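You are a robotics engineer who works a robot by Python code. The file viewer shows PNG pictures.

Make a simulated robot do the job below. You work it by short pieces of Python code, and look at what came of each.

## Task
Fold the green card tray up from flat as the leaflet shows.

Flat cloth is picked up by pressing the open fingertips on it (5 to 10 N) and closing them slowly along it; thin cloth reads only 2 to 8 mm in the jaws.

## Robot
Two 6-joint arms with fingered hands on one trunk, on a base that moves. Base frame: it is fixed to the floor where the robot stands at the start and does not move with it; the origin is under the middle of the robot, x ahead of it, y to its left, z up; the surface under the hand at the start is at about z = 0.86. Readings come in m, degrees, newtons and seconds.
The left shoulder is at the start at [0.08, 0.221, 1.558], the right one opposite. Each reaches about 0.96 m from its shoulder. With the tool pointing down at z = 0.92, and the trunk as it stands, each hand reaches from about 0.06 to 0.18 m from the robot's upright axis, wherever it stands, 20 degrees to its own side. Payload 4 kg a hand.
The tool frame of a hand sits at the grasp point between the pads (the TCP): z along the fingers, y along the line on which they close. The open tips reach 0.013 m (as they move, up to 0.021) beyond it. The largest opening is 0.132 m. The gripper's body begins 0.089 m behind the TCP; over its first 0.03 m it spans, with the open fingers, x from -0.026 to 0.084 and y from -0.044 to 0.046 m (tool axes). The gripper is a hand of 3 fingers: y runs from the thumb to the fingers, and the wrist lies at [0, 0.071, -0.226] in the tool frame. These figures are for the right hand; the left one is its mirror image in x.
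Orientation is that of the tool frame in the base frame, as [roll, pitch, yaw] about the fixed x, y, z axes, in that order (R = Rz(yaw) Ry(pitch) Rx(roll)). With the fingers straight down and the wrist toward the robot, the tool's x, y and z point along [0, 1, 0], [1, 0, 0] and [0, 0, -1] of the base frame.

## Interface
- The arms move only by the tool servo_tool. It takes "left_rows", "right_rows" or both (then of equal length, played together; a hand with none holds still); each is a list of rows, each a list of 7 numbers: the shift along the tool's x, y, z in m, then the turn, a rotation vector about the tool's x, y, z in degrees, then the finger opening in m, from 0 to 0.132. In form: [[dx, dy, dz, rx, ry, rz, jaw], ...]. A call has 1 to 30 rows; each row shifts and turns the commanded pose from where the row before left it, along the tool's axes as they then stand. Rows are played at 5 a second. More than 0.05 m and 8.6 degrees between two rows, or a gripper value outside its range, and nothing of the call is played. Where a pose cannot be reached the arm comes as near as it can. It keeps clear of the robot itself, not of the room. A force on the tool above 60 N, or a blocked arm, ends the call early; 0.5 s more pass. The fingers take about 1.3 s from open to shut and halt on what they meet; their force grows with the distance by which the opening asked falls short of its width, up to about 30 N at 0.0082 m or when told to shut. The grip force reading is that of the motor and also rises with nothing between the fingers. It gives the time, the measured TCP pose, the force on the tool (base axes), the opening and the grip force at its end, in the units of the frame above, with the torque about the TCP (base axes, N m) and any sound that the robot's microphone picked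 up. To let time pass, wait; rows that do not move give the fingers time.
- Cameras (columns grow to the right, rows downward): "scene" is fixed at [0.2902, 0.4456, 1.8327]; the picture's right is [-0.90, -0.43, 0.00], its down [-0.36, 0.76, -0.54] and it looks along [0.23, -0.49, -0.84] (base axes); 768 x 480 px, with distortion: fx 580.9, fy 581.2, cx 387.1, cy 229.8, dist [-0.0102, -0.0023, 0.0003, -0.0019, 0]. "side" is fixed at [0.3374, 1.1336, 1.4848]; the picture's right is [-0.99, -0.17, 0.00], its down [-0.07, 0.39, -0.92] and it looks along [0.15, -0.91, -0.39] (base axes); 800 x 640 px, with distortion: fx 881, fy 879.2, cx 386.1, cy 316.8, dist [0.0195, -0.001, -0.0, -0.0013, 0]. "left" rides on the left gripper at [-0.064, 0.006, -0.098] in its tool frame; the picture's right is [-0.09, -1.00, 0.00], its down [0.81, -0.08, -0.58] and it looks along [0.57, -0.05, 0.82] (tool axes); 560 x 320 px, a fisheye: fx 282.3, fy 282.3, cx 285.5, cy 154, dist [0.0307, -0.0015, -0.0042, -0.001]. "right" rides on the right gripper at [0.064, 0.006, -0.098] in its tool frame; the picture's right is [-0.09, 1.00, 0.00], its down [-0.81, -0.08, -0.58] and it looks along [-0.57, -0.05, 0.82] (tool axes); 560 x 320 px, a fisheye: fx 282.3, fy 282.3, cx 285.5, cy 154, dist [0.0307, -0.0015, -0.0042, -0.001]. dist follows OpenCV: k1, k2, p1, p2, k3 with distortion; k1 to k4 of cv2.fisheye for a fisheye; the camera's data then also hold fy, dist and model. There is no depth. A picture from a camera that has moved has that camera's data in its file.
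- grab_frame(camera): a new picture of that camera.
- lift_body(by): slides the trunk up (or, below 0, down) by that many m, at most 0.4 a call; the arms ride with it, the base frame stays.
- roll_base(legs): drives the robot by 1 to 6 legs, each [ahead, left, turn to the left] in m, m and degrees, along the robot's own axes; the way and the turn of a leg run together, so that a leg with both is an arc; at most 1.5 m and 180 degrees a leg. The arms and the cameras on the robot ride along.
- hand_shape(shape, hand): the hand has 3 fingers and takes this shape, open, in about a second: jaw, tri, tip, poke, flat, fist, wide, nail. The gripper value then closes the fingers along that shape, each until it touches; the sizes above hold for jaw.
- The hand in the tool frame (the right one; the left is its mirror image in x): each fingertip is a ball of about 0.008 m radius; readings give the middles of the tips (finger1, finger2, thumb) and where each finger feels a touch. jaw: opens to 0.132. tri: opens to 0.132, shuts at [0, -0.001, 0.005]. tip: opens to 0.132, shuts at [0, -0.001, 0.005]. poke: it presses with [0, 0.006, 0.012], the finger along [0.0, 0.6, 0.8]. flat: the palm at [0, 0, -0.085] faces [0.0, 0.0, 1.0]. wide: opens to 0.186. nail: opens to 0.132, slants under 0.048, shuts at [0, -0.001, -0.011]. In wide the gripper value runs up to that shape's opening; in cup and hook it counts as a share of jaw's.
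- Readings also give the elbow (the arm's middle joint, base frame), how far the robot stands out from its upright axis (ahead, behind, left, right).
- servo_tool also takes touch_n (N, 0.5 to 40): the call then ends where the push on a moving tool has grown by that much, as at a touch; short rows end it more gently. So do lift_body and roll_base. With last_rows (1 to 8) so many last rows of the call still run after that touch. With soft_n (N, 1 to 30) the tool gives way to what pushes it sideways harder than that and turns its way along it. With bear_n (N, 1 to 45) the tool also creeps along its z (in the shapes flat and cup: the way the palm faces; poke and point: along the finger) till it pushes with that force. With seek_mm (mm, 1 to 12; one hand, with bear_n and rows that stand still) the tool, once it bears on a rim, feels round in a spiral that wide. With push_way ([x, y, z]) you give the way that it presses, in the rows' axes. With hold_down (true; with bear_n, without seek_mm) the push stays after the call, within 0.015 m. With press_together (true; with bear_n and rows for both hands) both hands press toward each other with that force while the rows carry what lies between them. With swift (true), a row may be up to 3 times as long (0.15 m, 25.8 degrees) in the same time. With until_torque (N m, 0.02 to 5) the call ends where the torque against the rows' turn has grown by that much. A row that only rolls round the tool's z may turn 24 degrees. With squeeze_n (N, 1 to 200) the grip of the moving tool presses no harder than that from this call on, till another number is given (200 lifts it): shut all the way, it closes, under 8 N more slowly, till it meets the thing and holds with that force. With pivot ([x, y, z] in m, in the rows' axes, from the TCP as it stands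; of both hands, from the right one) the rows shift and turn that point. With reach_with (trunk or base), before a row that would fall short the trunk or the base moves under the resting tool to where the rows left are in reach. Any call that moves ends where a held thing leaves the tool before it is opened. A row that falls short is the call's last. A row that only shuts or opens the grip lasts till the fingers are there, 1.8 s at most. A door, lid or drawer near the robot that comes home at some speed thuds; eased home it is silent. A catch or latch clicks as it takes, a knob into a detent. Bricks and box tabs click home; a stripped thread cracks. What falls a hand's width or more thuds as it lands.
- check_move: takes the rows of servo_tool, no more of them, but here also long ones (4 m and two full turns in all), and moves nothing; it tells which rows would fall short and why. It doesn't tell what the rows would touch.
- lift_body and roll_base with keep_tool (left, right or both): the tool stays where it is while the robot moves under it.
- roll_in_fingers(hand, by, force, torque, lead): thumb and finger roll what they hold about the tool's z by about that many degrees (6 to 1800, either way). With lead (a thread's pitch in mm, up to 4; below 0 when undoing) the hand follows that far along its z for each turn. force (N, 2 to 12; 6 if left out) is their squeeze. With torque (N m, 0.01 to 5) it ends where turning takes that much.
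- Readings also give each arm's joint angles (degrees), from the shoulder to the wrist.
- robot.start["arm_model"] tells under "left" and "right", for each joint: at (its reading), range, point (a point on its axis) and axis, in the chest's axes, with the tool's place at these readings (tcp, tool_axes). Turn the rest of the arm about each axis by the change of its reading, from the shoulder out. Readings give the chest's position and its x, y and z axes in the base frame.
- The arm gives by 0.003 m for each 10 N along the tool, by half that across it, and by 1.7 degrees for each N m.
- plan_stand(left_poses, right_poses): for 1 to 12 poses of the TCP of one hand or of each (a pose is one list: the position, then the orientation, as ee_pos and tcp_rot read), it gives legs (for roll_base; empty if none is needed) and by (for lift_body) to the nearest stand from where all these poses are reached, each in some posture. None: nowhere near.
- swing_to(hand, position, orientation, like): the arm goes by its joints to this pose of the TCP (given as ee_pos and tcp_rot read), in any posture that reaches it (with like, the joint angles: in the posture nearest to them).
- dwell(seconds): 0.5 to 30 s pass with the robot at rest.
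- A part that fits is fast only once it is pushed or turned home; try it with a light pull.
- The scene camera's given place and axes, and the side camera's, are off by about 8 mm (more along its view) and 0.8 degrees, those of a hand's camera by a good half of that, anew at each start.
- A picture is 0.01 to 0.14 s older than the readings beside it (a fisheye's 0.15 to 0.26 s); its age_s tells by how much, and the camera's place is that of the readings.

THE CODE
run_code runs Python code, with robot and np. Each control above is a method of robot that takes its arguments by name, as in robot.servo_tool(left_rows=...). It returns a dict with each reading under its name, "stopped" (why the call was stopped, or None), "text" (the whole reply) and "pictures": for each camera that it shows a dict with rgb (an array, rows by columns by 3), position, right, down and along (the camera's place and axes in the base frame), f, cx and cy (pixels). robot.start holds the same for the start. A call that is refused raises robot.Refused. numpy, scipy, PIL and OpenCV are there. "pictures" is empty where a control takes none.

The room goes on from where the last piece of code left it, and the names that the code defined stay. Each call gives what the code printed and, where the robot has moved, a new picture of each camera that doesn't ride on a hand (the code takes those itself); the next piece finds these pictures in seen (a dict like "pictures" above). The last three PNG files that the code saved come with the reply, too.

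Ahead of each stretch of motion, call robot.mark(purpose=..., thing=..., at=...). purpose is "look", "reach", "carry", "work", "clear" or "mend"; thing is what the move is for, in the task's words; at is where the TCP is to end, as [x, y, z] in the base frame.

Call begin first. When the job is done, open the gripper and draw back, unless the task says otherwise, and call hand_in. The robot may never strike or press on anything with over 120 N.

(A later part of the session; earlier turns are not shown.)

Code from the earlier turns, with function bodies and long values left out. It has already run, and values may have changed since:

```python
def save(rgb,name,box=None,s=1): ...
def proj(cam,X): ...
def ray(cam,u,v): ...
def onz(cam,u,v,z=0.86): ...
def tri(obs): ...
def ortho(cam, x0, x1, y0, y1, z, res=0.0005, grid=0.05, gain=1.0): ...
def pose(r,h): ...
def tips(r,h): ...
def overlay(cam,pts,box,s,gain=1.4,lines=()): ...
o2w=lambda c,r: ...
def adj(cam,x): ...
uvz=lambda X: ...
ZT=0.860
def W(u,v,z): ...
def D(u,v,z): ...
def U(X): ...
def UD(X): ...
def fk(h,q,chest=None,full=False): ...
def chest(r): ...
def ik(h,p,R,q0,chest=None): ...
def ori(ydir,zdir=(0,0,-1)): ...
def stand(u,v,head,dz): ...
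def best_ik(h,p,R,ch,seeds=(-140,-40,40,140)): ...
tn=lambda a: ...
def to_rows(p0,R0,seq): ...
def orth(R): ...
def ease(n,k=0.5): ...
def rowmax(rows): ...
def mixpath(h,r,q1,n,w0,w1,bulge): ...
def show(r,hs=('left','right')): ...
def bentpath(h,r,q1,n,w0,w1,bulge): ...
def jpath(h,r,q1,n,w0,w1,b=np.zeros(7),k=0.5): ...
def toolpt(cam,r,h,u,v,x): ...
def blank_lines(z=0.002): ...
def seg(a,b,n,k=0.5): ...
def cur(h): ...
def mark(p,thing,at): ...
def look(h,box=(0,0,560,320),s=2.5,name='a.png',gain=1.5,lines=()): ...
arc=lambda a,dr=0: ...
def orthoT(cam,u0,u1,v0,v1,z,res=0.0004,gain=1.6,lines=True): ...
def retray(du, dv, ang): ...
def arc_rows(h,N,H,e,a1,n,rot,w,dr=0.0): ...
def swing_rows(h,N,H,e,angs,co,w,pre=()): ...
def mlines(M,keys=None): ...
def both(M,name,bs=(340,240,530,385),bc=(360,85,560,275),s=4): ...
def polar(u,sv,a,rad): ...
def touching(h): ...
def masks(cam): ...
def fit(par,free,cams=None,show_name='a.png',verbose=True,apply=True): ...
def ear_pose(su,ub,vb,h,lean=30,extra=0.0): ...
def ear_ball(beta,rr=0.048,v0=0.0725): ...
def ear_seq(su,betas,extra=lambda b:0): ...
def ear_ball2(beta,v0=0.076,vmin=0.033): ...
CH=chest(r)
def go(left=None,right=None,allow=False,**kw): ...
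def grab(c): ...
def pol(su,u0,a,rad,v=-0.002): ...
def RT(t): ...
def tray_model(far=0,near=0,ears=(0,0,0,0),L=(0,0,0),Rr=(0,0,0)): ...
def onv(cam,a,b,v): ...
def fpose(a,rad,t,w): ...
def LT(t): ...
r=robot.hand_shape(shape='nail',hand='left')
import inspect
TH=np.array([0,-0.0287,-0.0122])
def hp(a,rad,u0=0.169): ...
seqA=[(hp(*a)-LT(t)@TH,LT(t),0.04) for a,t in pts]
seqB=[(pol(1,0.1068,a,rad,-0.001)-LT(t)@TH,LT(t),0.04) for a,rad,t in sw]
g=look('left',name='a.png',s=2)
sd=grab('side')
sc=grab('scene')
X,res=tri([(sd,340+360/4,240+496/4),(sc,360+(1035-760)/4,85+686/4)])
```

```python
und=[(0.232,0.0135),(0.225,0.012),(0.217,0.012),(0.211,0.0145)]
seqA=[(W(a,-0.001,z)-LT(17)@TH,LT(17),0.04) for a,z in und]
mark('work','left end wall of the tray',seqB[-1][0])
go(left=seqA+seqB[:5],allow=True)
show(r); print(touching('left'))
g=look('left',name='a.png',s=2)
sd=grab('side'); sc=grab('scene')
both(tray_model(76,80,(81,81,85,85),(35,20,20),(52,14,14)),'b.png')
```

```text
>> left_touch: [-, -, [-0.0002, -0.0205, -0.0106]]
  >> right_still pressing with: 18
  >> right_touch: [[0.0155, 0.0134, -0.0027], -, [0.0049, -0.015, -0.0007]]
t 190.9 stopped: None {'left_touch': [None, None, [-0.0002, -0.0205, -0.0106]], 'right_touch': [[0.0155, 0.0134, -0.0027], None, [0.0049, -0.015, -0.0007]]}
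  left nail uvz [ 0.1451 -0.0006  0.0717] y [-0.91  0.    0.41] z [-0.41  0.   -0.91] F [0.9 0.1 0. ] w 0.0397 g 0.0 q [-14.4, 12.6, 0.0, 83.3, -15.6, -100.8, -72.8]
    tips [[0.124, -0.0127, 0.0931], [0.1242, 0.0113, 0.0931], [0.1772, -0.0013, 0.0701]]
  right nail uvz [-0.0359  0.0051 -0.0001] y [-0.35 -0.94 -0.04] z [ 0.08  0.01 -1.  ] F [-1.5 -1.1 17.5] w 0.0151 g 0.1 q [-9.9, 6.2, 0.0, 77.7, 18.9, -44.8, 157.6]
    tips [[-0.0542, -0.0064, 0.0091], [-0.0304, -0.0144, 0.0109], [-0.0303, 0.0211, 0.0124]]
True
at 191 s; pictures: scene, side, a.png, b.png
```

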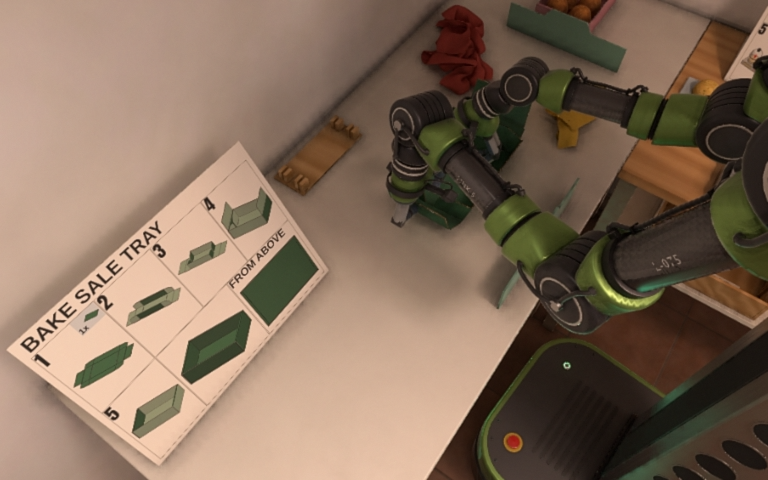

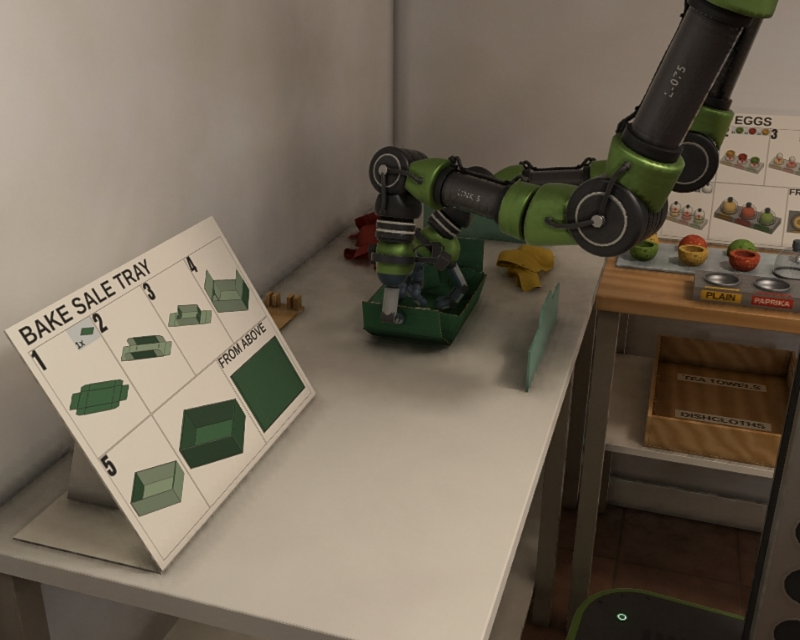

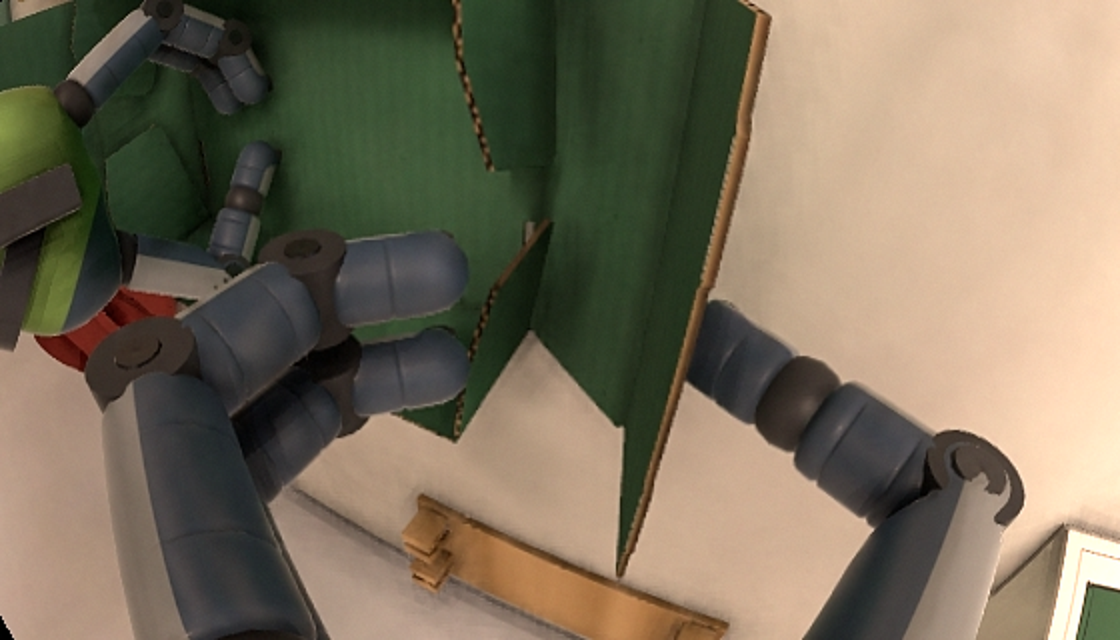

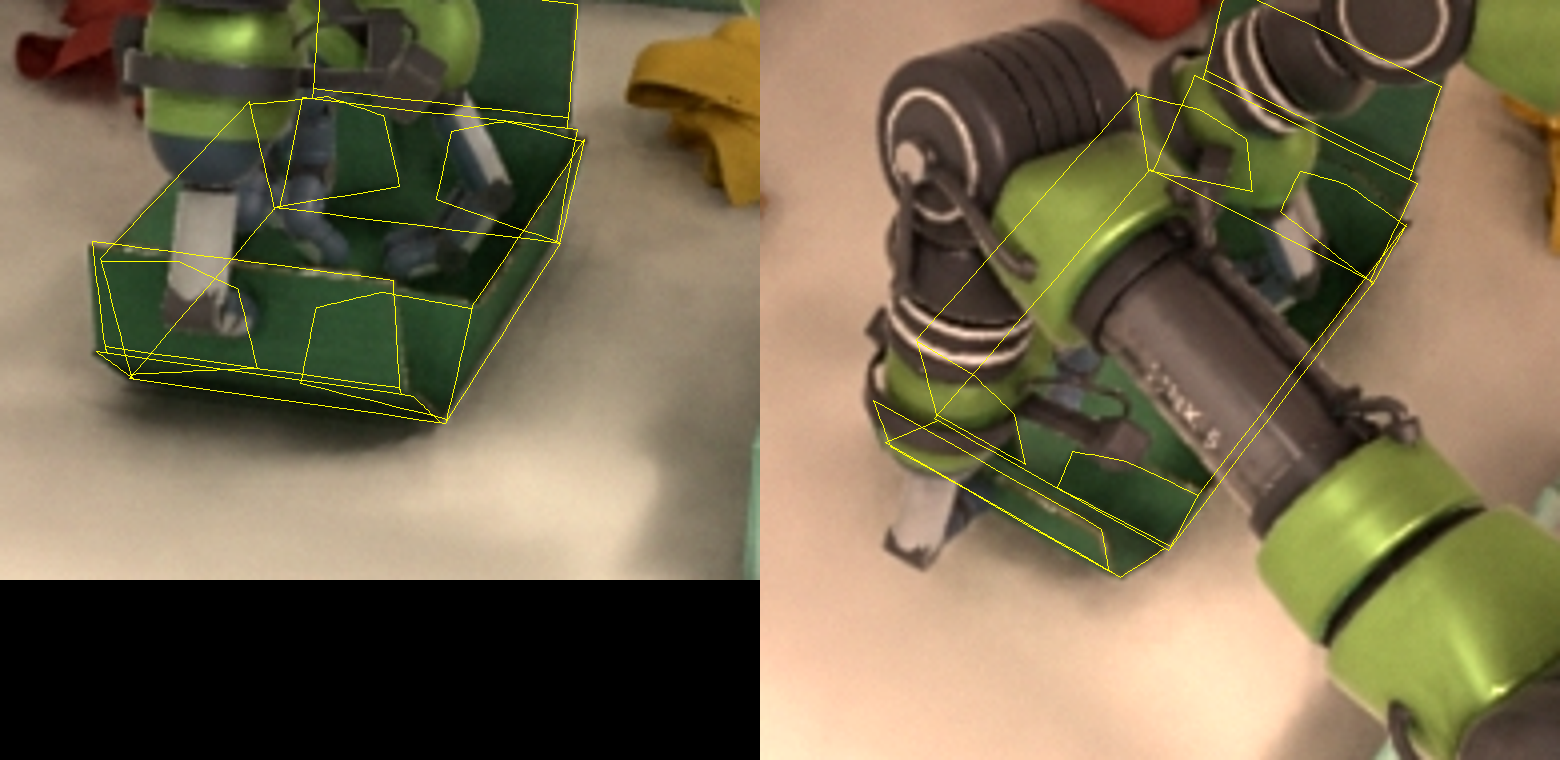

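```python
mark('work','left end wall of the tray',seqB[-1][0])
go(left=seqB[5:],allow=True)
show(r); print(touching('left'))
g=look('left',name='a.png',s=2)
sd=grab('side'); sc=grab('scene')
both(tray_model(76,80,(90,90,85,85),(90,24,24),(52,14,14)),'b.png')
```

```text
>> left_touch: [-, -, [0.0058, -0.0272, -0.002]]
  >> right_still pressing with: 18
  >> right_touch: [[0.0144, 0.0148, -0.0044], -, [0.0048, -0.0154, -0.0014]]
t 192.9 stopped: None {'left_touch': [None, None, [0.0058, -0.0272, -0.002]], 'right_touch': [[0.0144, 0.0148, -0.0044], None, [0.0048, -0.0154, -0.0014]]}
  left nail uvz [ 0.0516 -0.0012  0.0978] y [-0.86 -0.    0.5 ] z [-0.5  -0.   -0.86] F [ 0.3 -0.   0.2] w 0.0399 g 0.1 q [-21.9, 16.9, 0.0, 81.3, -9.1, -102.3, -65.1]
    tips [[0.0331, -0.0134, 0.1214], [0.0331, 0.0106, 0.1214], [0.0822, -0.0015, 0.0943]]
  right nail uvz [-0.0359  0.0052 -0.0005] y [-0.35 -0.94 -0.04] z [ 0.08  0.01 -1.  ] F [ 0.6  1.3 16.8] w 0.0159 g 0.1 q [-9.9, 6.1, 0.0, 77.6, 19.1, -44.7, 157.5]
    tips [[-0.0542, -0.0063, 0.0087], [-0.0304, -0.0143, 0.0105], [-0.0302, 0.0212, 0.0119]]
True
at 193 s; pictures: scene, side, a.png, b.png
```

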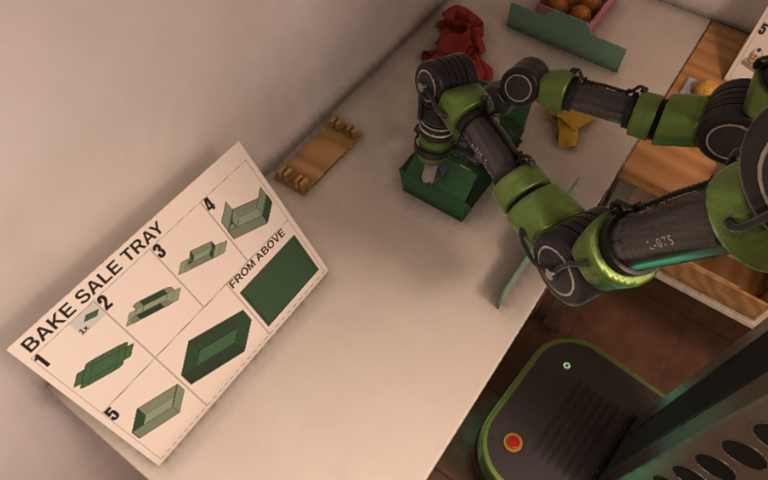

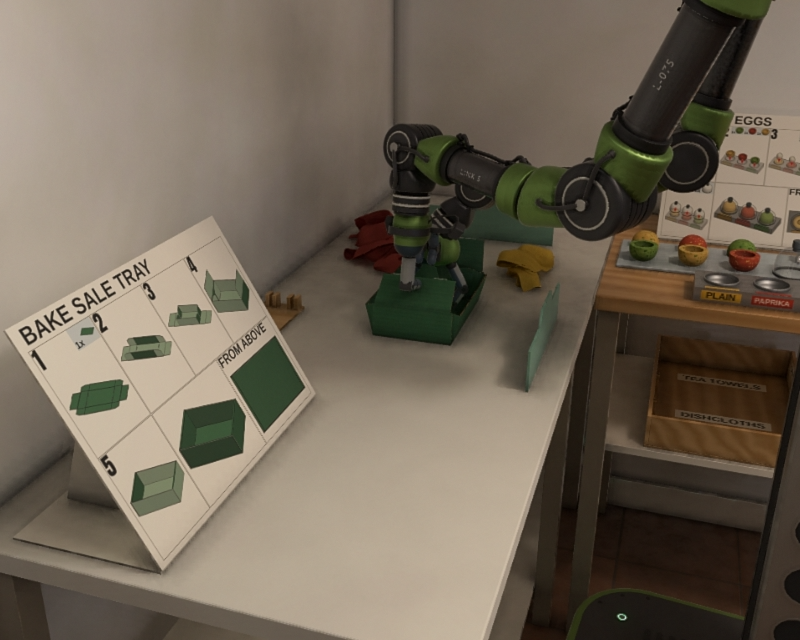

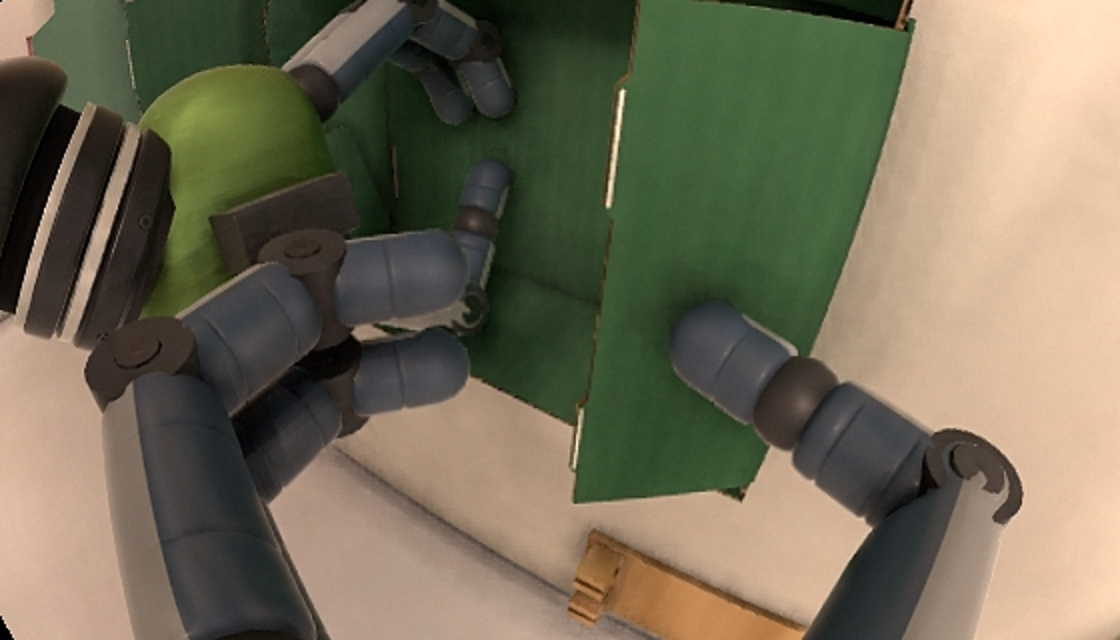

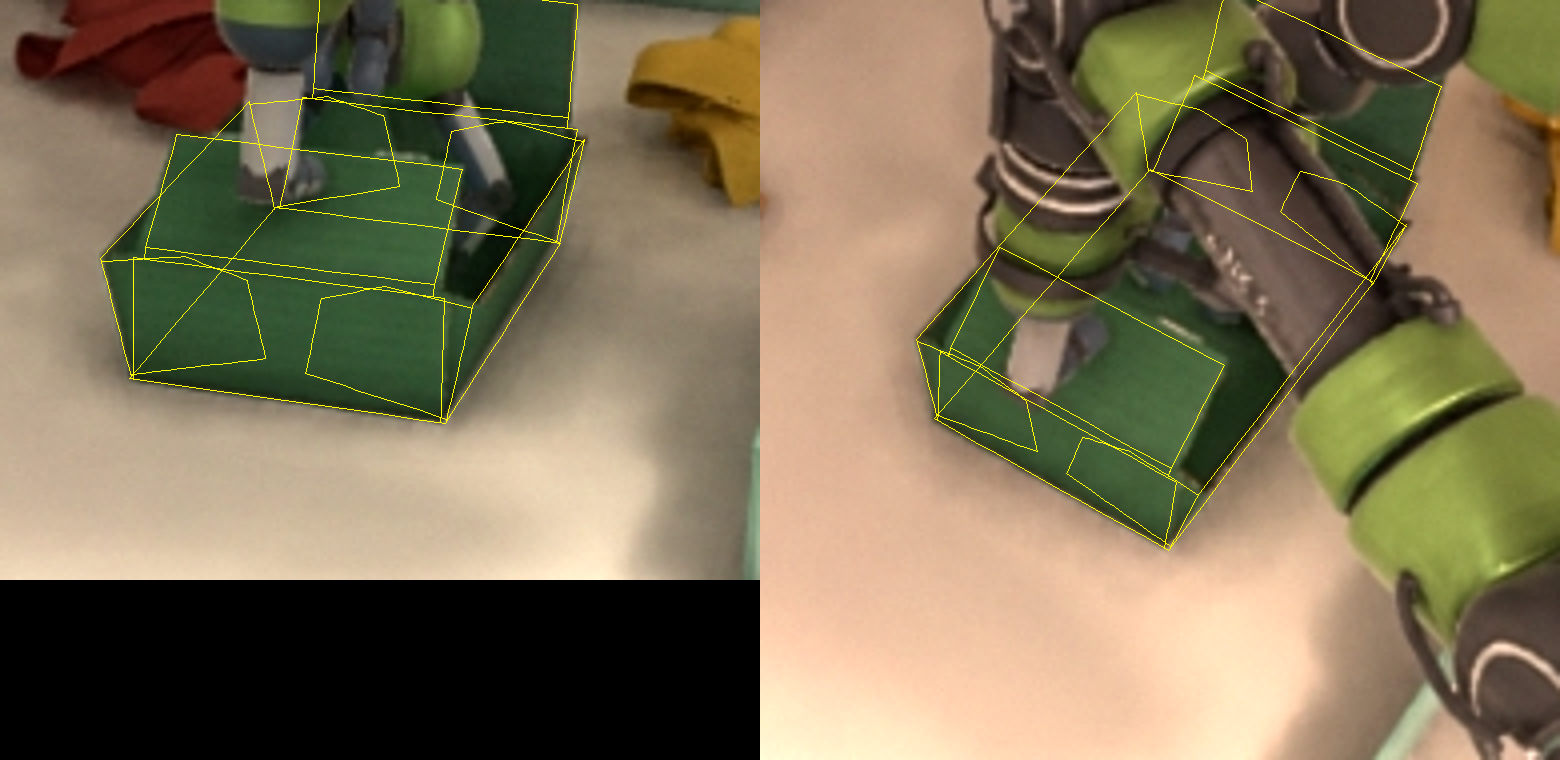

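```python
UB=0.1068
def FB(w): return np.array([0,w/2+0.008,-0.011])
def lf(x,z,t,w,v=-0.001): return (W(UB+x,v,z)-LT(t)@FB(w),LT(t),w)
path=[(-0.069,0.1225),(-0.058,0.1245),(-0.043,0.126),(-0.026,0.126),(-0.008,0.1245),(0.012,0.1235),(0.032,0.1235),(0.050,0.123),(0.063,0.1215),(0.069,0.119)]
seq=[lf(x,z,30,0.04+0.003*min(1,(i+1)/3)) for i,(x,z) in enumerate(path)]
mark('reach','left inner wall of the tray',seq[-1][0])
go(left=seq,allow=True)
show(r); print(touching('left'))
g=look('left',name='a.png',s=2)
sd=grab('side'); sc=grab('scene')
both(tray_model(76,80,(85,85,85,85),(48,12,12),(52,14,14)),'b.png')
```

```text
>> right_still pressing with: 18
  >> right_touch: [[0.0136, 0.014, -0.0035], -, [0.0051, -0.0158, -0.0024]]
t 195.5 stopped: None {'right_touch': [[0.0136, 0.014, -0.0035], None, [0.0051, -0.0158, -0.0024]]}
  left nail uvz [ 0.1965 -0.0008  0.0967] y [-0.87 -0.    0.5 ] z [-0.5  -0.   -0.87] F [-0.   1.1 -0.1] w 0.0426 g 0.0 q [-5.1, 9.7, 0.0, 90.6, -10.3, -102.0, -82.2]
    tips [[0.1777, -0.0133, 0.1206], [0.1772, 0.0114, 0.1212], [0.2294, -0.0006, 0.0918]]
  right nail uvz [-0.0359  0.005  -0.0003] y [-0.35 -0.94 -0.04] z [ 0.08  0.01 -1.  ] F [-1.2  1.1 17.5] w 0.0159 g 0.0 q [-9.9, 6.1, 0.0, 77.6, 19.0, -44.7, 157.5]
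    tips [[-0.0542, -0.0065, 0.0089], [-0.0305, -0.0145, 0.0107], [-0.0303, 0.021, 0.0121]]
False
at 196 s; pictures: scene, side, a.png, b.png
```

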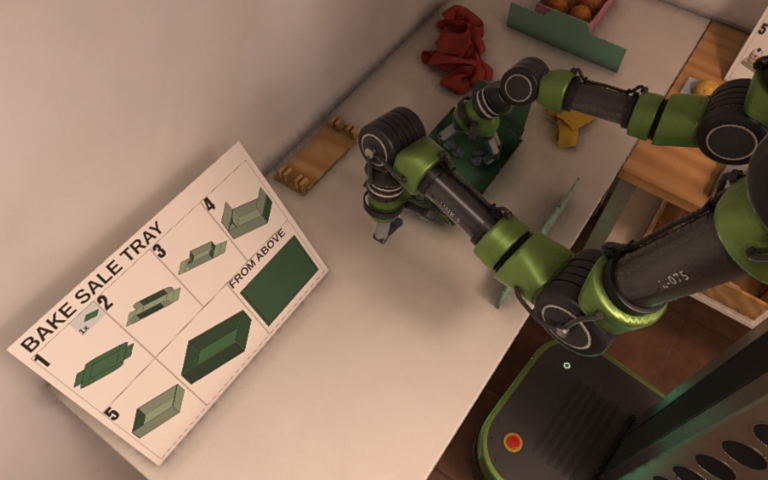

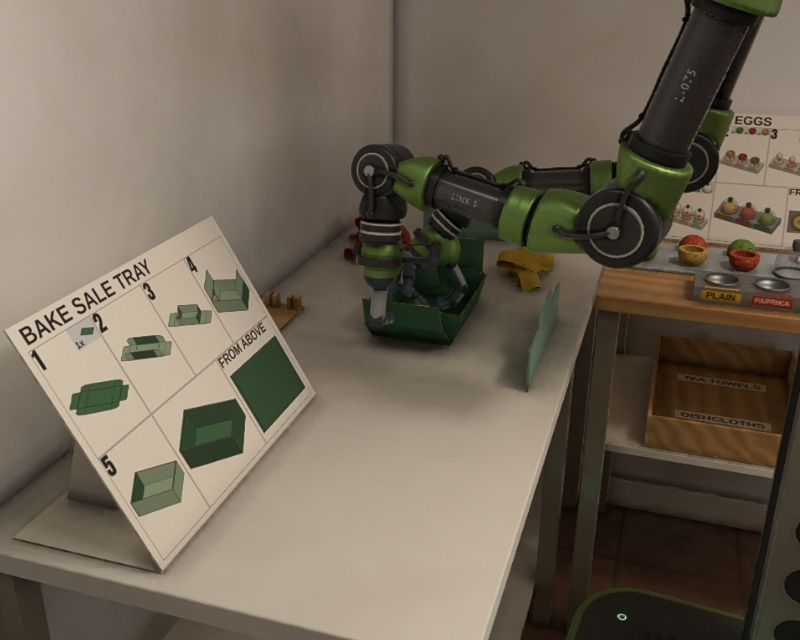

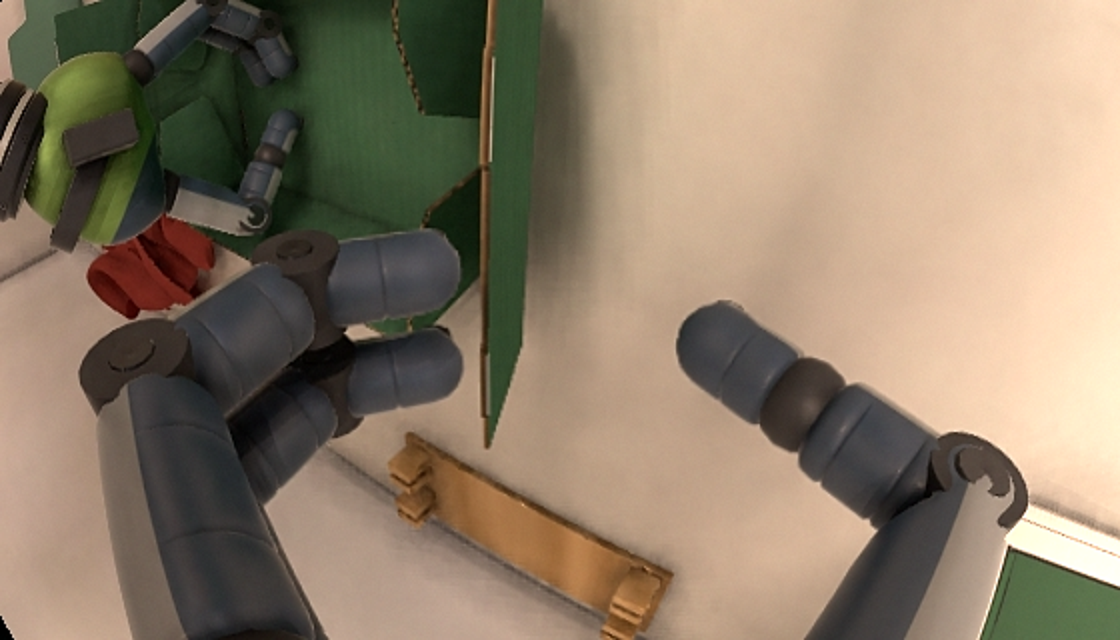

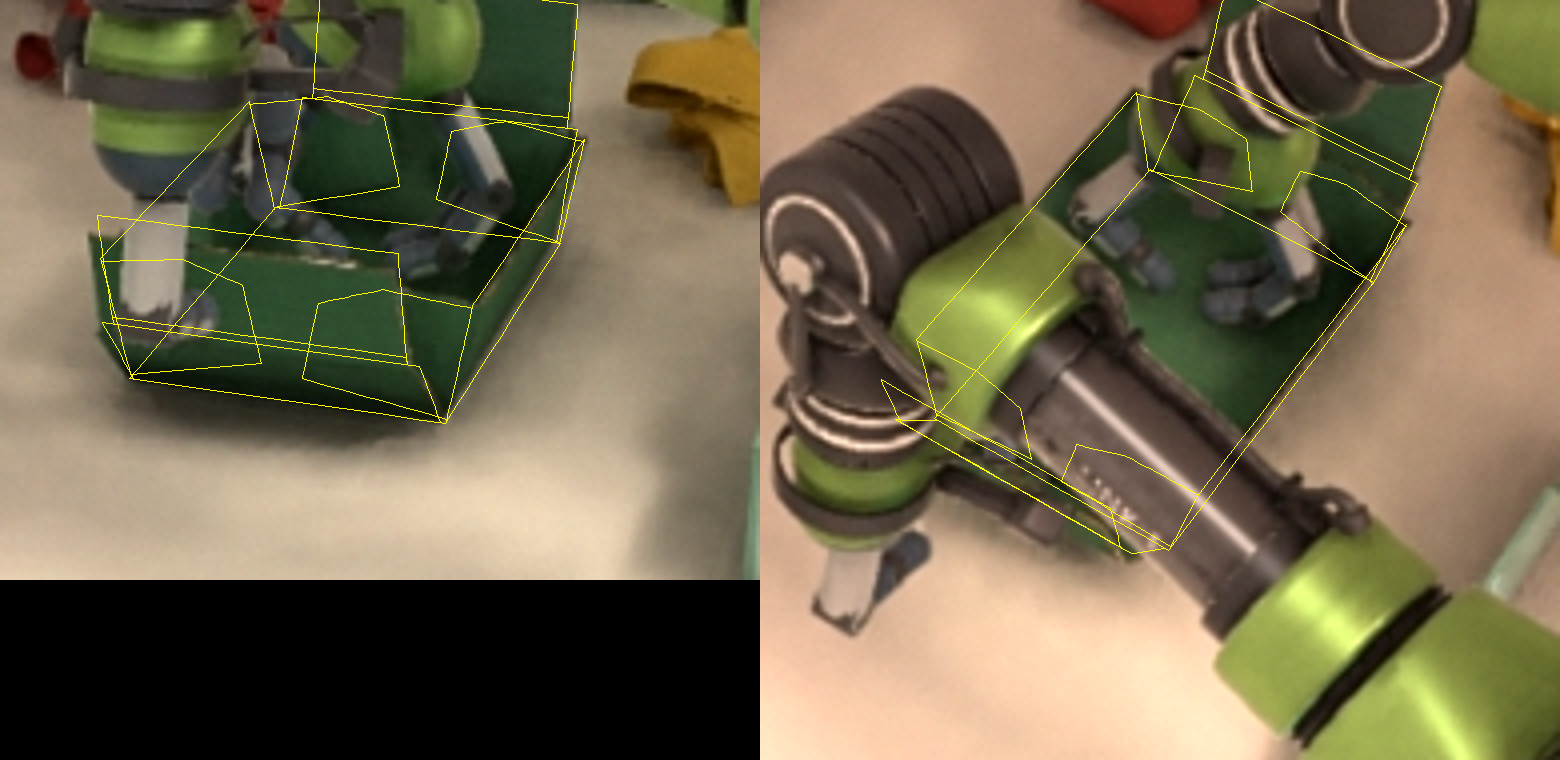

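```python
X,res=tri([(sd,340+90/4,240+234/4),(g,488/2,447/2)]); print(U(X),res)
print(onv(g,488/2,447/2,0.063), onv(g,522/2,347/2,0.068))
for o,s_ in((42,11),(43,12),(44,10),(42,13)):
    M=tray_model(76,80,(85,85,85,85),(o,s_,s_),(52,14,14)); print(o,s_,M['Li'][1], proj(g,W(*M['Li'][1]))[0]*2, (proj(sd,W(*M['Li'][1]))[0]-[340,240])*4)
```

```text
[0.1774 0.0595 0.0971] [array([-0.1, -0.2]), array([ 0.5, -0.6])]
[0.1757 0.063  0.0952] [0.1541 0.068  0.0442]
42 11 [0.1739 0.063  0.0923] [488.8949 438.4356] [ 84.6322 239.8937]
43 12 [0.1705 0.063  0.0943] [476.0126 437.4447] [ 87.5101 232.2421]
44 10 [0.1725 0.063  0.0938] [482.2533 439.3226] [ 85.8133 235.1972]
42 13 [0.1703 0.063  0.0939] [476.171 436.426] [ 87.7016 232.8887]
at 196 s; pictures: none, as the robot has not moved
```

```python
def pair(F,T,su=1,ub=None,v=-0.001):
    # inside ball F and outside ball T as (x,z); left hand: fingers inside, thumb outside
    dx,dz=T[0]-F[0],F[1]-T[1]; t=np.degrees(np.arctan2(dz,dx))-np.degrees(np.arctan2(0.001,np.hypot(dx,dz))); w=np.hypot(dx,dz)-0.0167
    return t,w
P1=[(0.078,0.114,30),(0.086,0.103,30),(0.087,0.091,30),(0.082,0.085,30),(0.072,0.090,30),(0.057,0.0965,30),(0.037,0.1015,30),(0.014,0.102,30),(-0.008,0.1005,29),(-0.024,0.096,27.5),(-0.035,0.086,25.5),(-0.0415,0.0735,22.5),(-0.0437,0.065,19.5),(-0.044,0.059,17.5)]
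seq=[lf(x,z,t,0.043) for x,z,t in P1]
for s_ in seq[7:]:
    print((U(s_[0]+s_[1]@FB(s_[2]))-[UB,0,0]).round(4),(U(s_[0]+s_[1]@np.array([0,-(s_[2]/2+0.0087),-0.012]))-[UB,0,0]).round(4), np.round(best_ik('left',s_[0],s_[1],CH,seeds=(-70,))[0]))
for F,T in (((-0.041,0.0446),(0.011,0.035)),((-0.0336,0.032),(0.011,0.028)),((-0.025,0.025),(0.011,0.0235)),((-0.0155,0.021),(0.010,0.021))):
    t,w=pair(F,T); s_=lf(*F,t,w); print(F,T,round(t,1),round(w,4),np.round(best_ik('left',s_[0],s_[1],CH,seeds=(-70,))[0]))
mark('work','left inner wall of the tray',seq[-1][0])
go(left=seq[:10],allow=True)
show(r); print(touching('left'))
g=look('left',name='a.png',s=2)
sd=grab('side'); sc=grab('scene')
both(tray_model(76,80,(90,90,85,85),(90,24,24),(52,14,14)),'b.png')
```

```text
[ 0.014 -0.001  0.102] [ 0.0662 -0.001   0.073 ] [-12.  12.   0.  84. -10. -99. -75.]
[-0.008  -0.001   0.1005] [ 0.0447 -0.001   0.0724] [ -15.   13.    0.   82.  -11. -100.  -72.]
[-0.024 -0.001  0.096] [ 0.0294 -0.001   0.0693] [ -17.   15.    0.   80.  -12. -100.  -69.]
[-0.035 -0.001  0.086] [ 0.0193 -0.001   0.0612] [-19.  16.   0.  77. -13. -99. -67.]
[-0.0415 -0.001   0.0735] [ 0.014  -0.001   0.0516] [-21.  17.   0.  73. -16. -99. -65.]
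[-0.0437 -0.001   0.065 ] [ 0.0129 -0.001   0.046 ] [-23.  19.   0.  71. -18. -99. -64.]
[-0.044 -0.001  0.059] [ 0.0132 -0.001   0.042 ] [-24.  19.   0.  69. -20. -99. -63.]
(-0.041, 0.0446) (0.011, 0.035) 9.4 0.0362 [ -27.   23.    0.   62.  -26. -100.  -60.]
(-0.0336, 0.032) (0.011, 0.028) 3.8 0.0281 [ -28.   25.    0.   55.  -30. -101.  -57.]
(-0.025, 0.025) (0.011, 0.0235) 0.8 0.0193 [ -29.   27.    0.   51.  -32. -100.  -56.]
(-0.0155, 0.021) (0.01, 0.021) -2.2 0.0088 [ -30.   28.    0.   47.  -34. -101.  -54.]
  >> left_touch: [[-0.0111, 0.0307, -0.0044], -, -]
  >> right_still pressing with: 18
  >> right_touch: [[0.0146, 0.0144, -0.0032], -, [0.0053, -0.0157, -0.0007]]
t 198.1 stopped: None {'left_touch': [[-0.0111, 0.0307, -0.0044], None, None], 'right_touch': [[0.0146, 0.0144, -0.0032], None, [0.0053, -0.0157, -0.0007]]}
  left nail uvz [0.1038 0.0007 0.072 ] y [-0.89  0.    0.46] z [-0.46  0.   -0.89] F [ 0.5 -0.4  0.7] w 0.0425 g 0.0 q [-17.4, 14.3, 0.0, 80.7, -11.6, -99.5, -69.0]
    tips [[0.0841, -0.0117, 0.0952], [0.0836, 0.013, 0.0958], [0.1368, 0.0008, 0.0683]]
  right nail uvz [-0.0359  0.0047 -0.0002] y [-0.35 -0.94 -0.03] z [ 0.08  0.01 -1.  ] F [-1.1 -0.4 18. ] w 0.0155 g 0.0 q [-9.9, 6.2, 0.0, 77.6, 19.0, -44.8, 157.5]
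    tips [[-0.0542, -0.0067, 0.0091], [-0.0305, -0.0148, 0.0108], [-0.0303, 0.0208, 0.0122]]
True
at 198 s; pictures: scene, side, a.png, b.png
```

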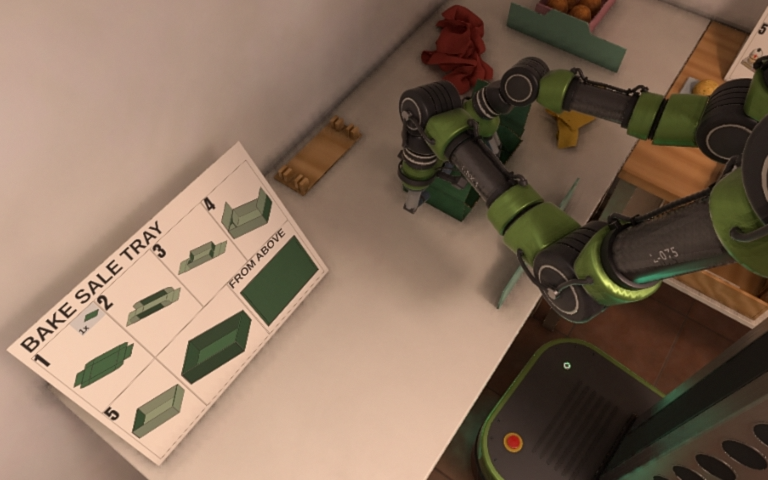

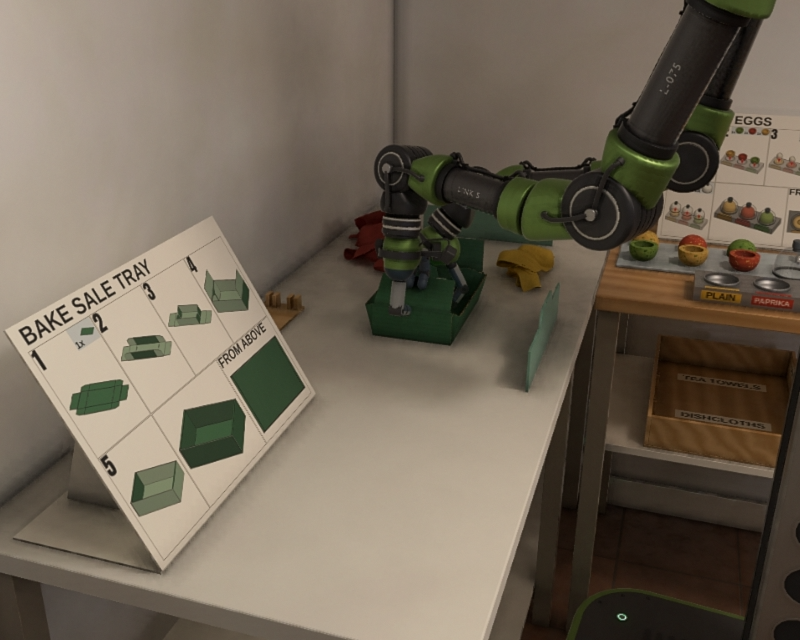

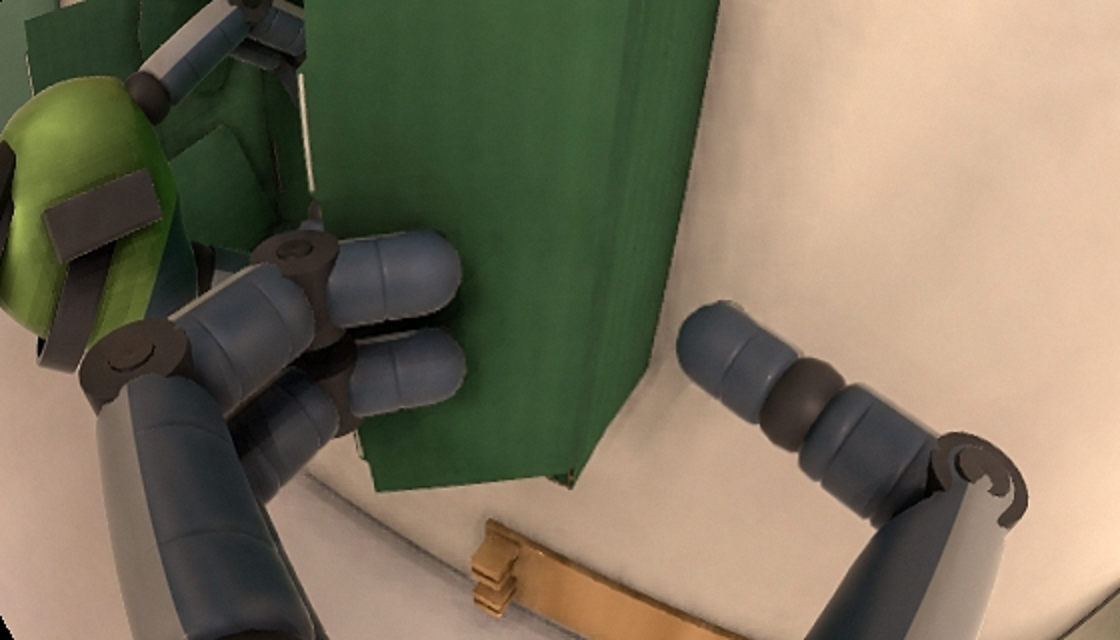

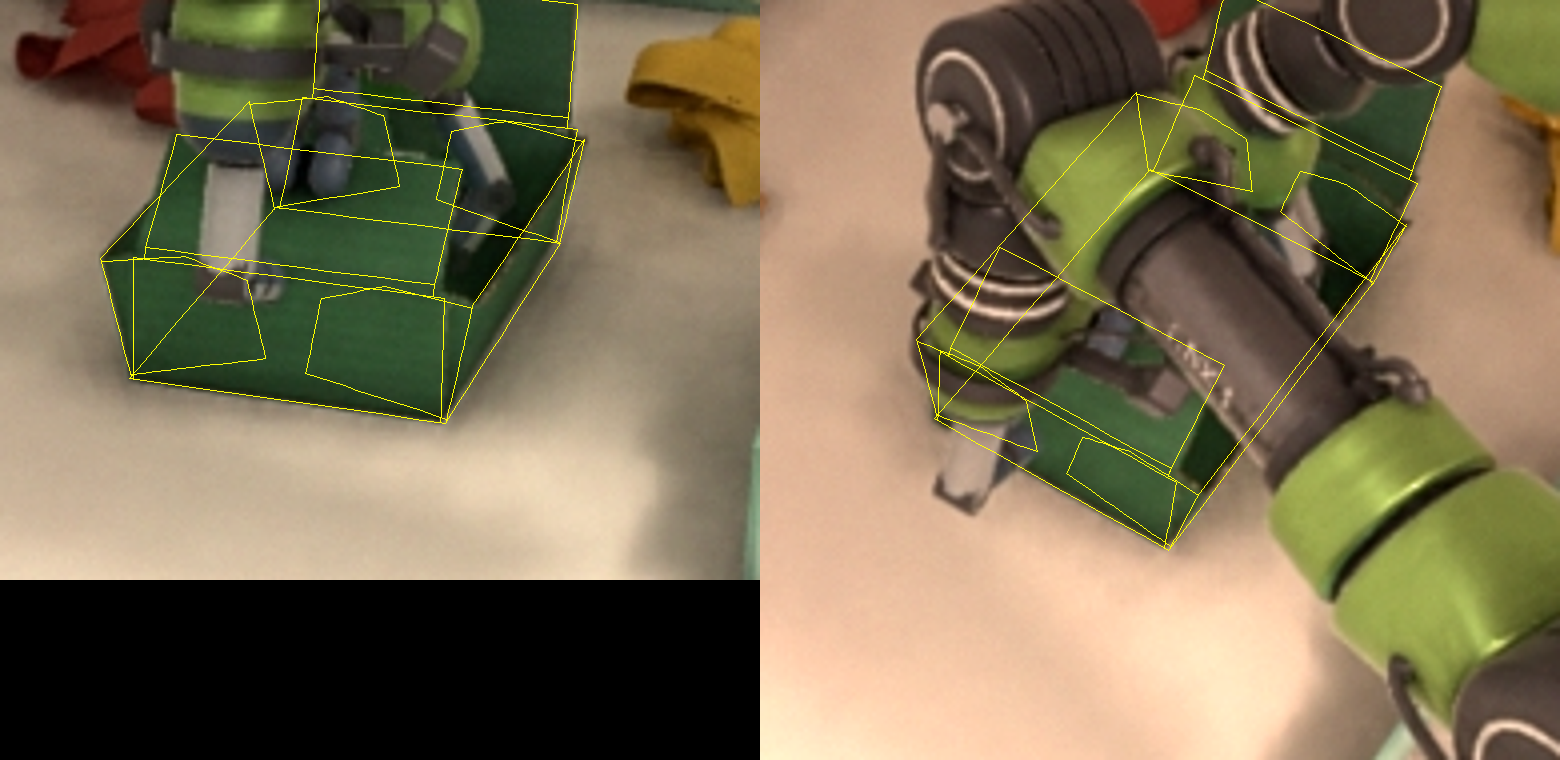

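```python
save(overlay(g,[],(150,100,380,270),5,1.8,[]),'a.png')
print('base corner',U(onz(g,650/2,368/2,ZT+0.001)) if True else '')
print('outer top far',onv(g,580/2,468/2,0.068),'inner root',onv(g,552/2,475/2,0.063),'edge',onv(g,376/2,491/2,0.063))
```

```text
base corner [0.1096 0.0701 0.001 ]
outer top far [0.1091 0.068  0.0593] inner root [0.1048 0.063  0.0698] edge [0.067  0.063  0.1026]
at 198 s; pictures: a.png
```

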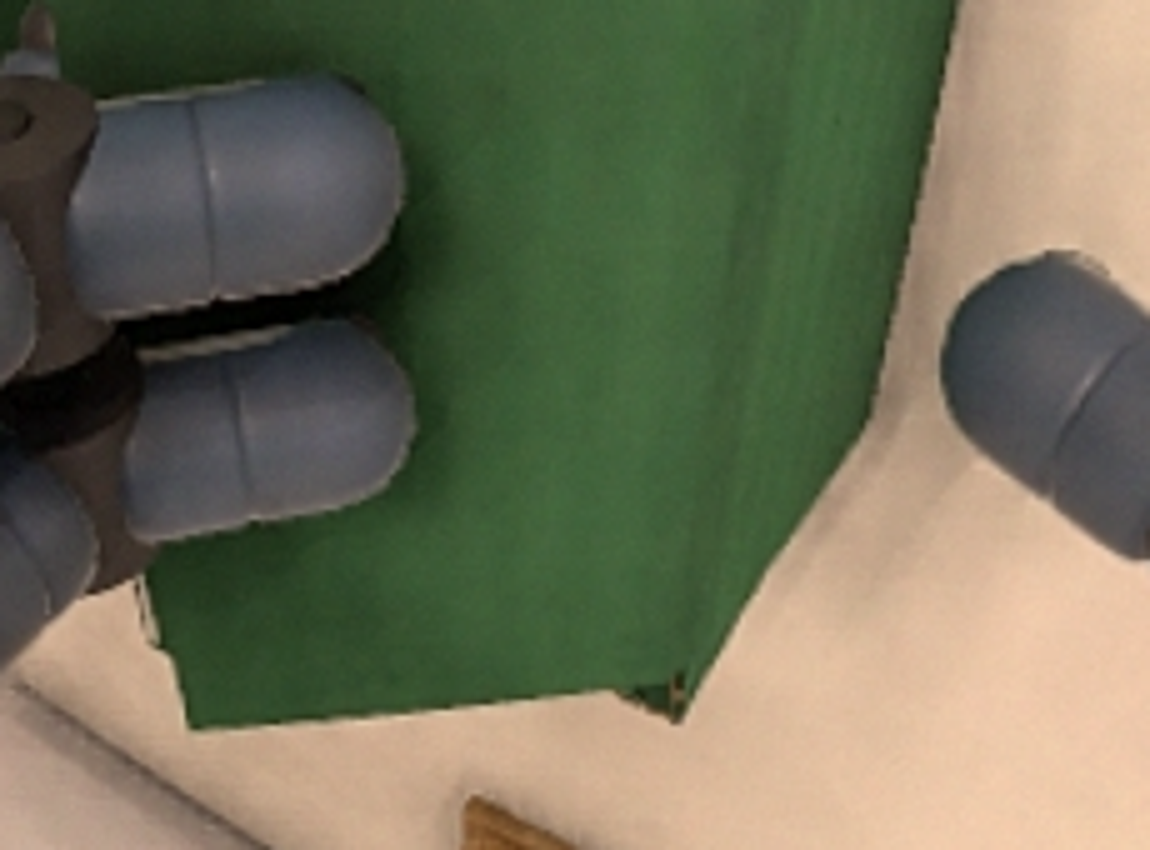

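```python
P2=[((-0.035,0.086),25.5,0.043),((-0.0412,0.0745),22.5,0.043),((-0.0440,0.063),18.5,0.043),((-0.0427,0.052),13.5,0.0395),((-0.0395,0.0425),9,0.0345),((-0.0345,0.034),5,0.029)]
seq=[lf(*F,t,w) for F,t,w in P2]
for s_ in seq:
    print((U(s_[0]+s_[1]@FB(s_[2]))-[UB,0,0]).round(4),(U(s_[0]+s_[1]@np.array([0,-(s_[2]/2+0.0087),-0.012]))-[UB,0,0]).round(4))
mark('work','left inner wall of the tray',seq[-1][0])
go(left=seq,allow=True)
show(r); print(touching('left'))
g=look('left',name='a.png',s=2)
sd=grab('side'); sc=grab('scene')
both(tray_model(80,82,(90,90,85,85),(90,73,73),(52,14,14)),'b.png')
```

```text
[-0.035 -0.001  0.086] [ 0.0193 -0.001   0.0612]
[-0.0412 -0.001   0.0745] [ 0.0143 -0.001   0.0526]
[-0.044 -0.001  0.063] [ 0.0129 -0.001   0.045 ]
[-0.0427 -0.001   0.052 ] [ 0.0122 -0.001   0.0399]
[-0.0395 -0.001   0.0425] [ 0.0112 -0.001   0.0355]
[-0.0345 -0.001   0.034 ] [ 0.0111 -0.001   0.031 ]
  >> left_touch: [[-0.0128, 0.0209, -0.014], [0.0103, 0.0206, -0.0127], [0.0003, -0.0147, -0.0128]]
  >> right_still pressing with: 18
  >> right_touch: [[0.0136, 0.0152, -0.0033], -, [0.0048, -0.0169, -0.0008]]
t 200.1 stopped: None {'left_touch': [[-0.0128, 0.0209, -0.014], [0.0103, 0.0206, -0.0127], [0.0003, -0.0147, -0.0128]], 'right_touch': [[0.0136, 0.0152, -0.0033], None, [0.0048, -0.0169, -0.0008]]}
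  left nail uvz [ 0.0872 -0.0008  0.0451] y [-0.99 -0.    0.12] z [-0.12  0.02 -0.99] F [-6.1 -5.5 55.6] w 0.0347 g 20.7 q [-27.5, 23.1, 0.0, 63.2, -28.5, -103.1, -59.9]
    tips [[0.0683, -0.0135, 0.0687], [0.0696, 0.0103, 0.0694], [0.1079, -0.0012, 0.0582]]
  right nail uvz [-0.0368  0.0041  0.    ] y [-0.34 -0.94 -0.05] z [ 0.08  0.02 -1.  ] F [-0.3  3.6 17.8] w 0.0167 g 0.0 q [-9.9, 6.5, 0.0, 76.6, 19.5, -43.9, 156.9]
    tips [[-0.055, -0.0076, 0.0091], [-0.0313, -0.0155, 0.0108], [-0.0317, 0.0212, 0.013]]
True
at 200 s; pictures: scene, side, a.png, b.png
```

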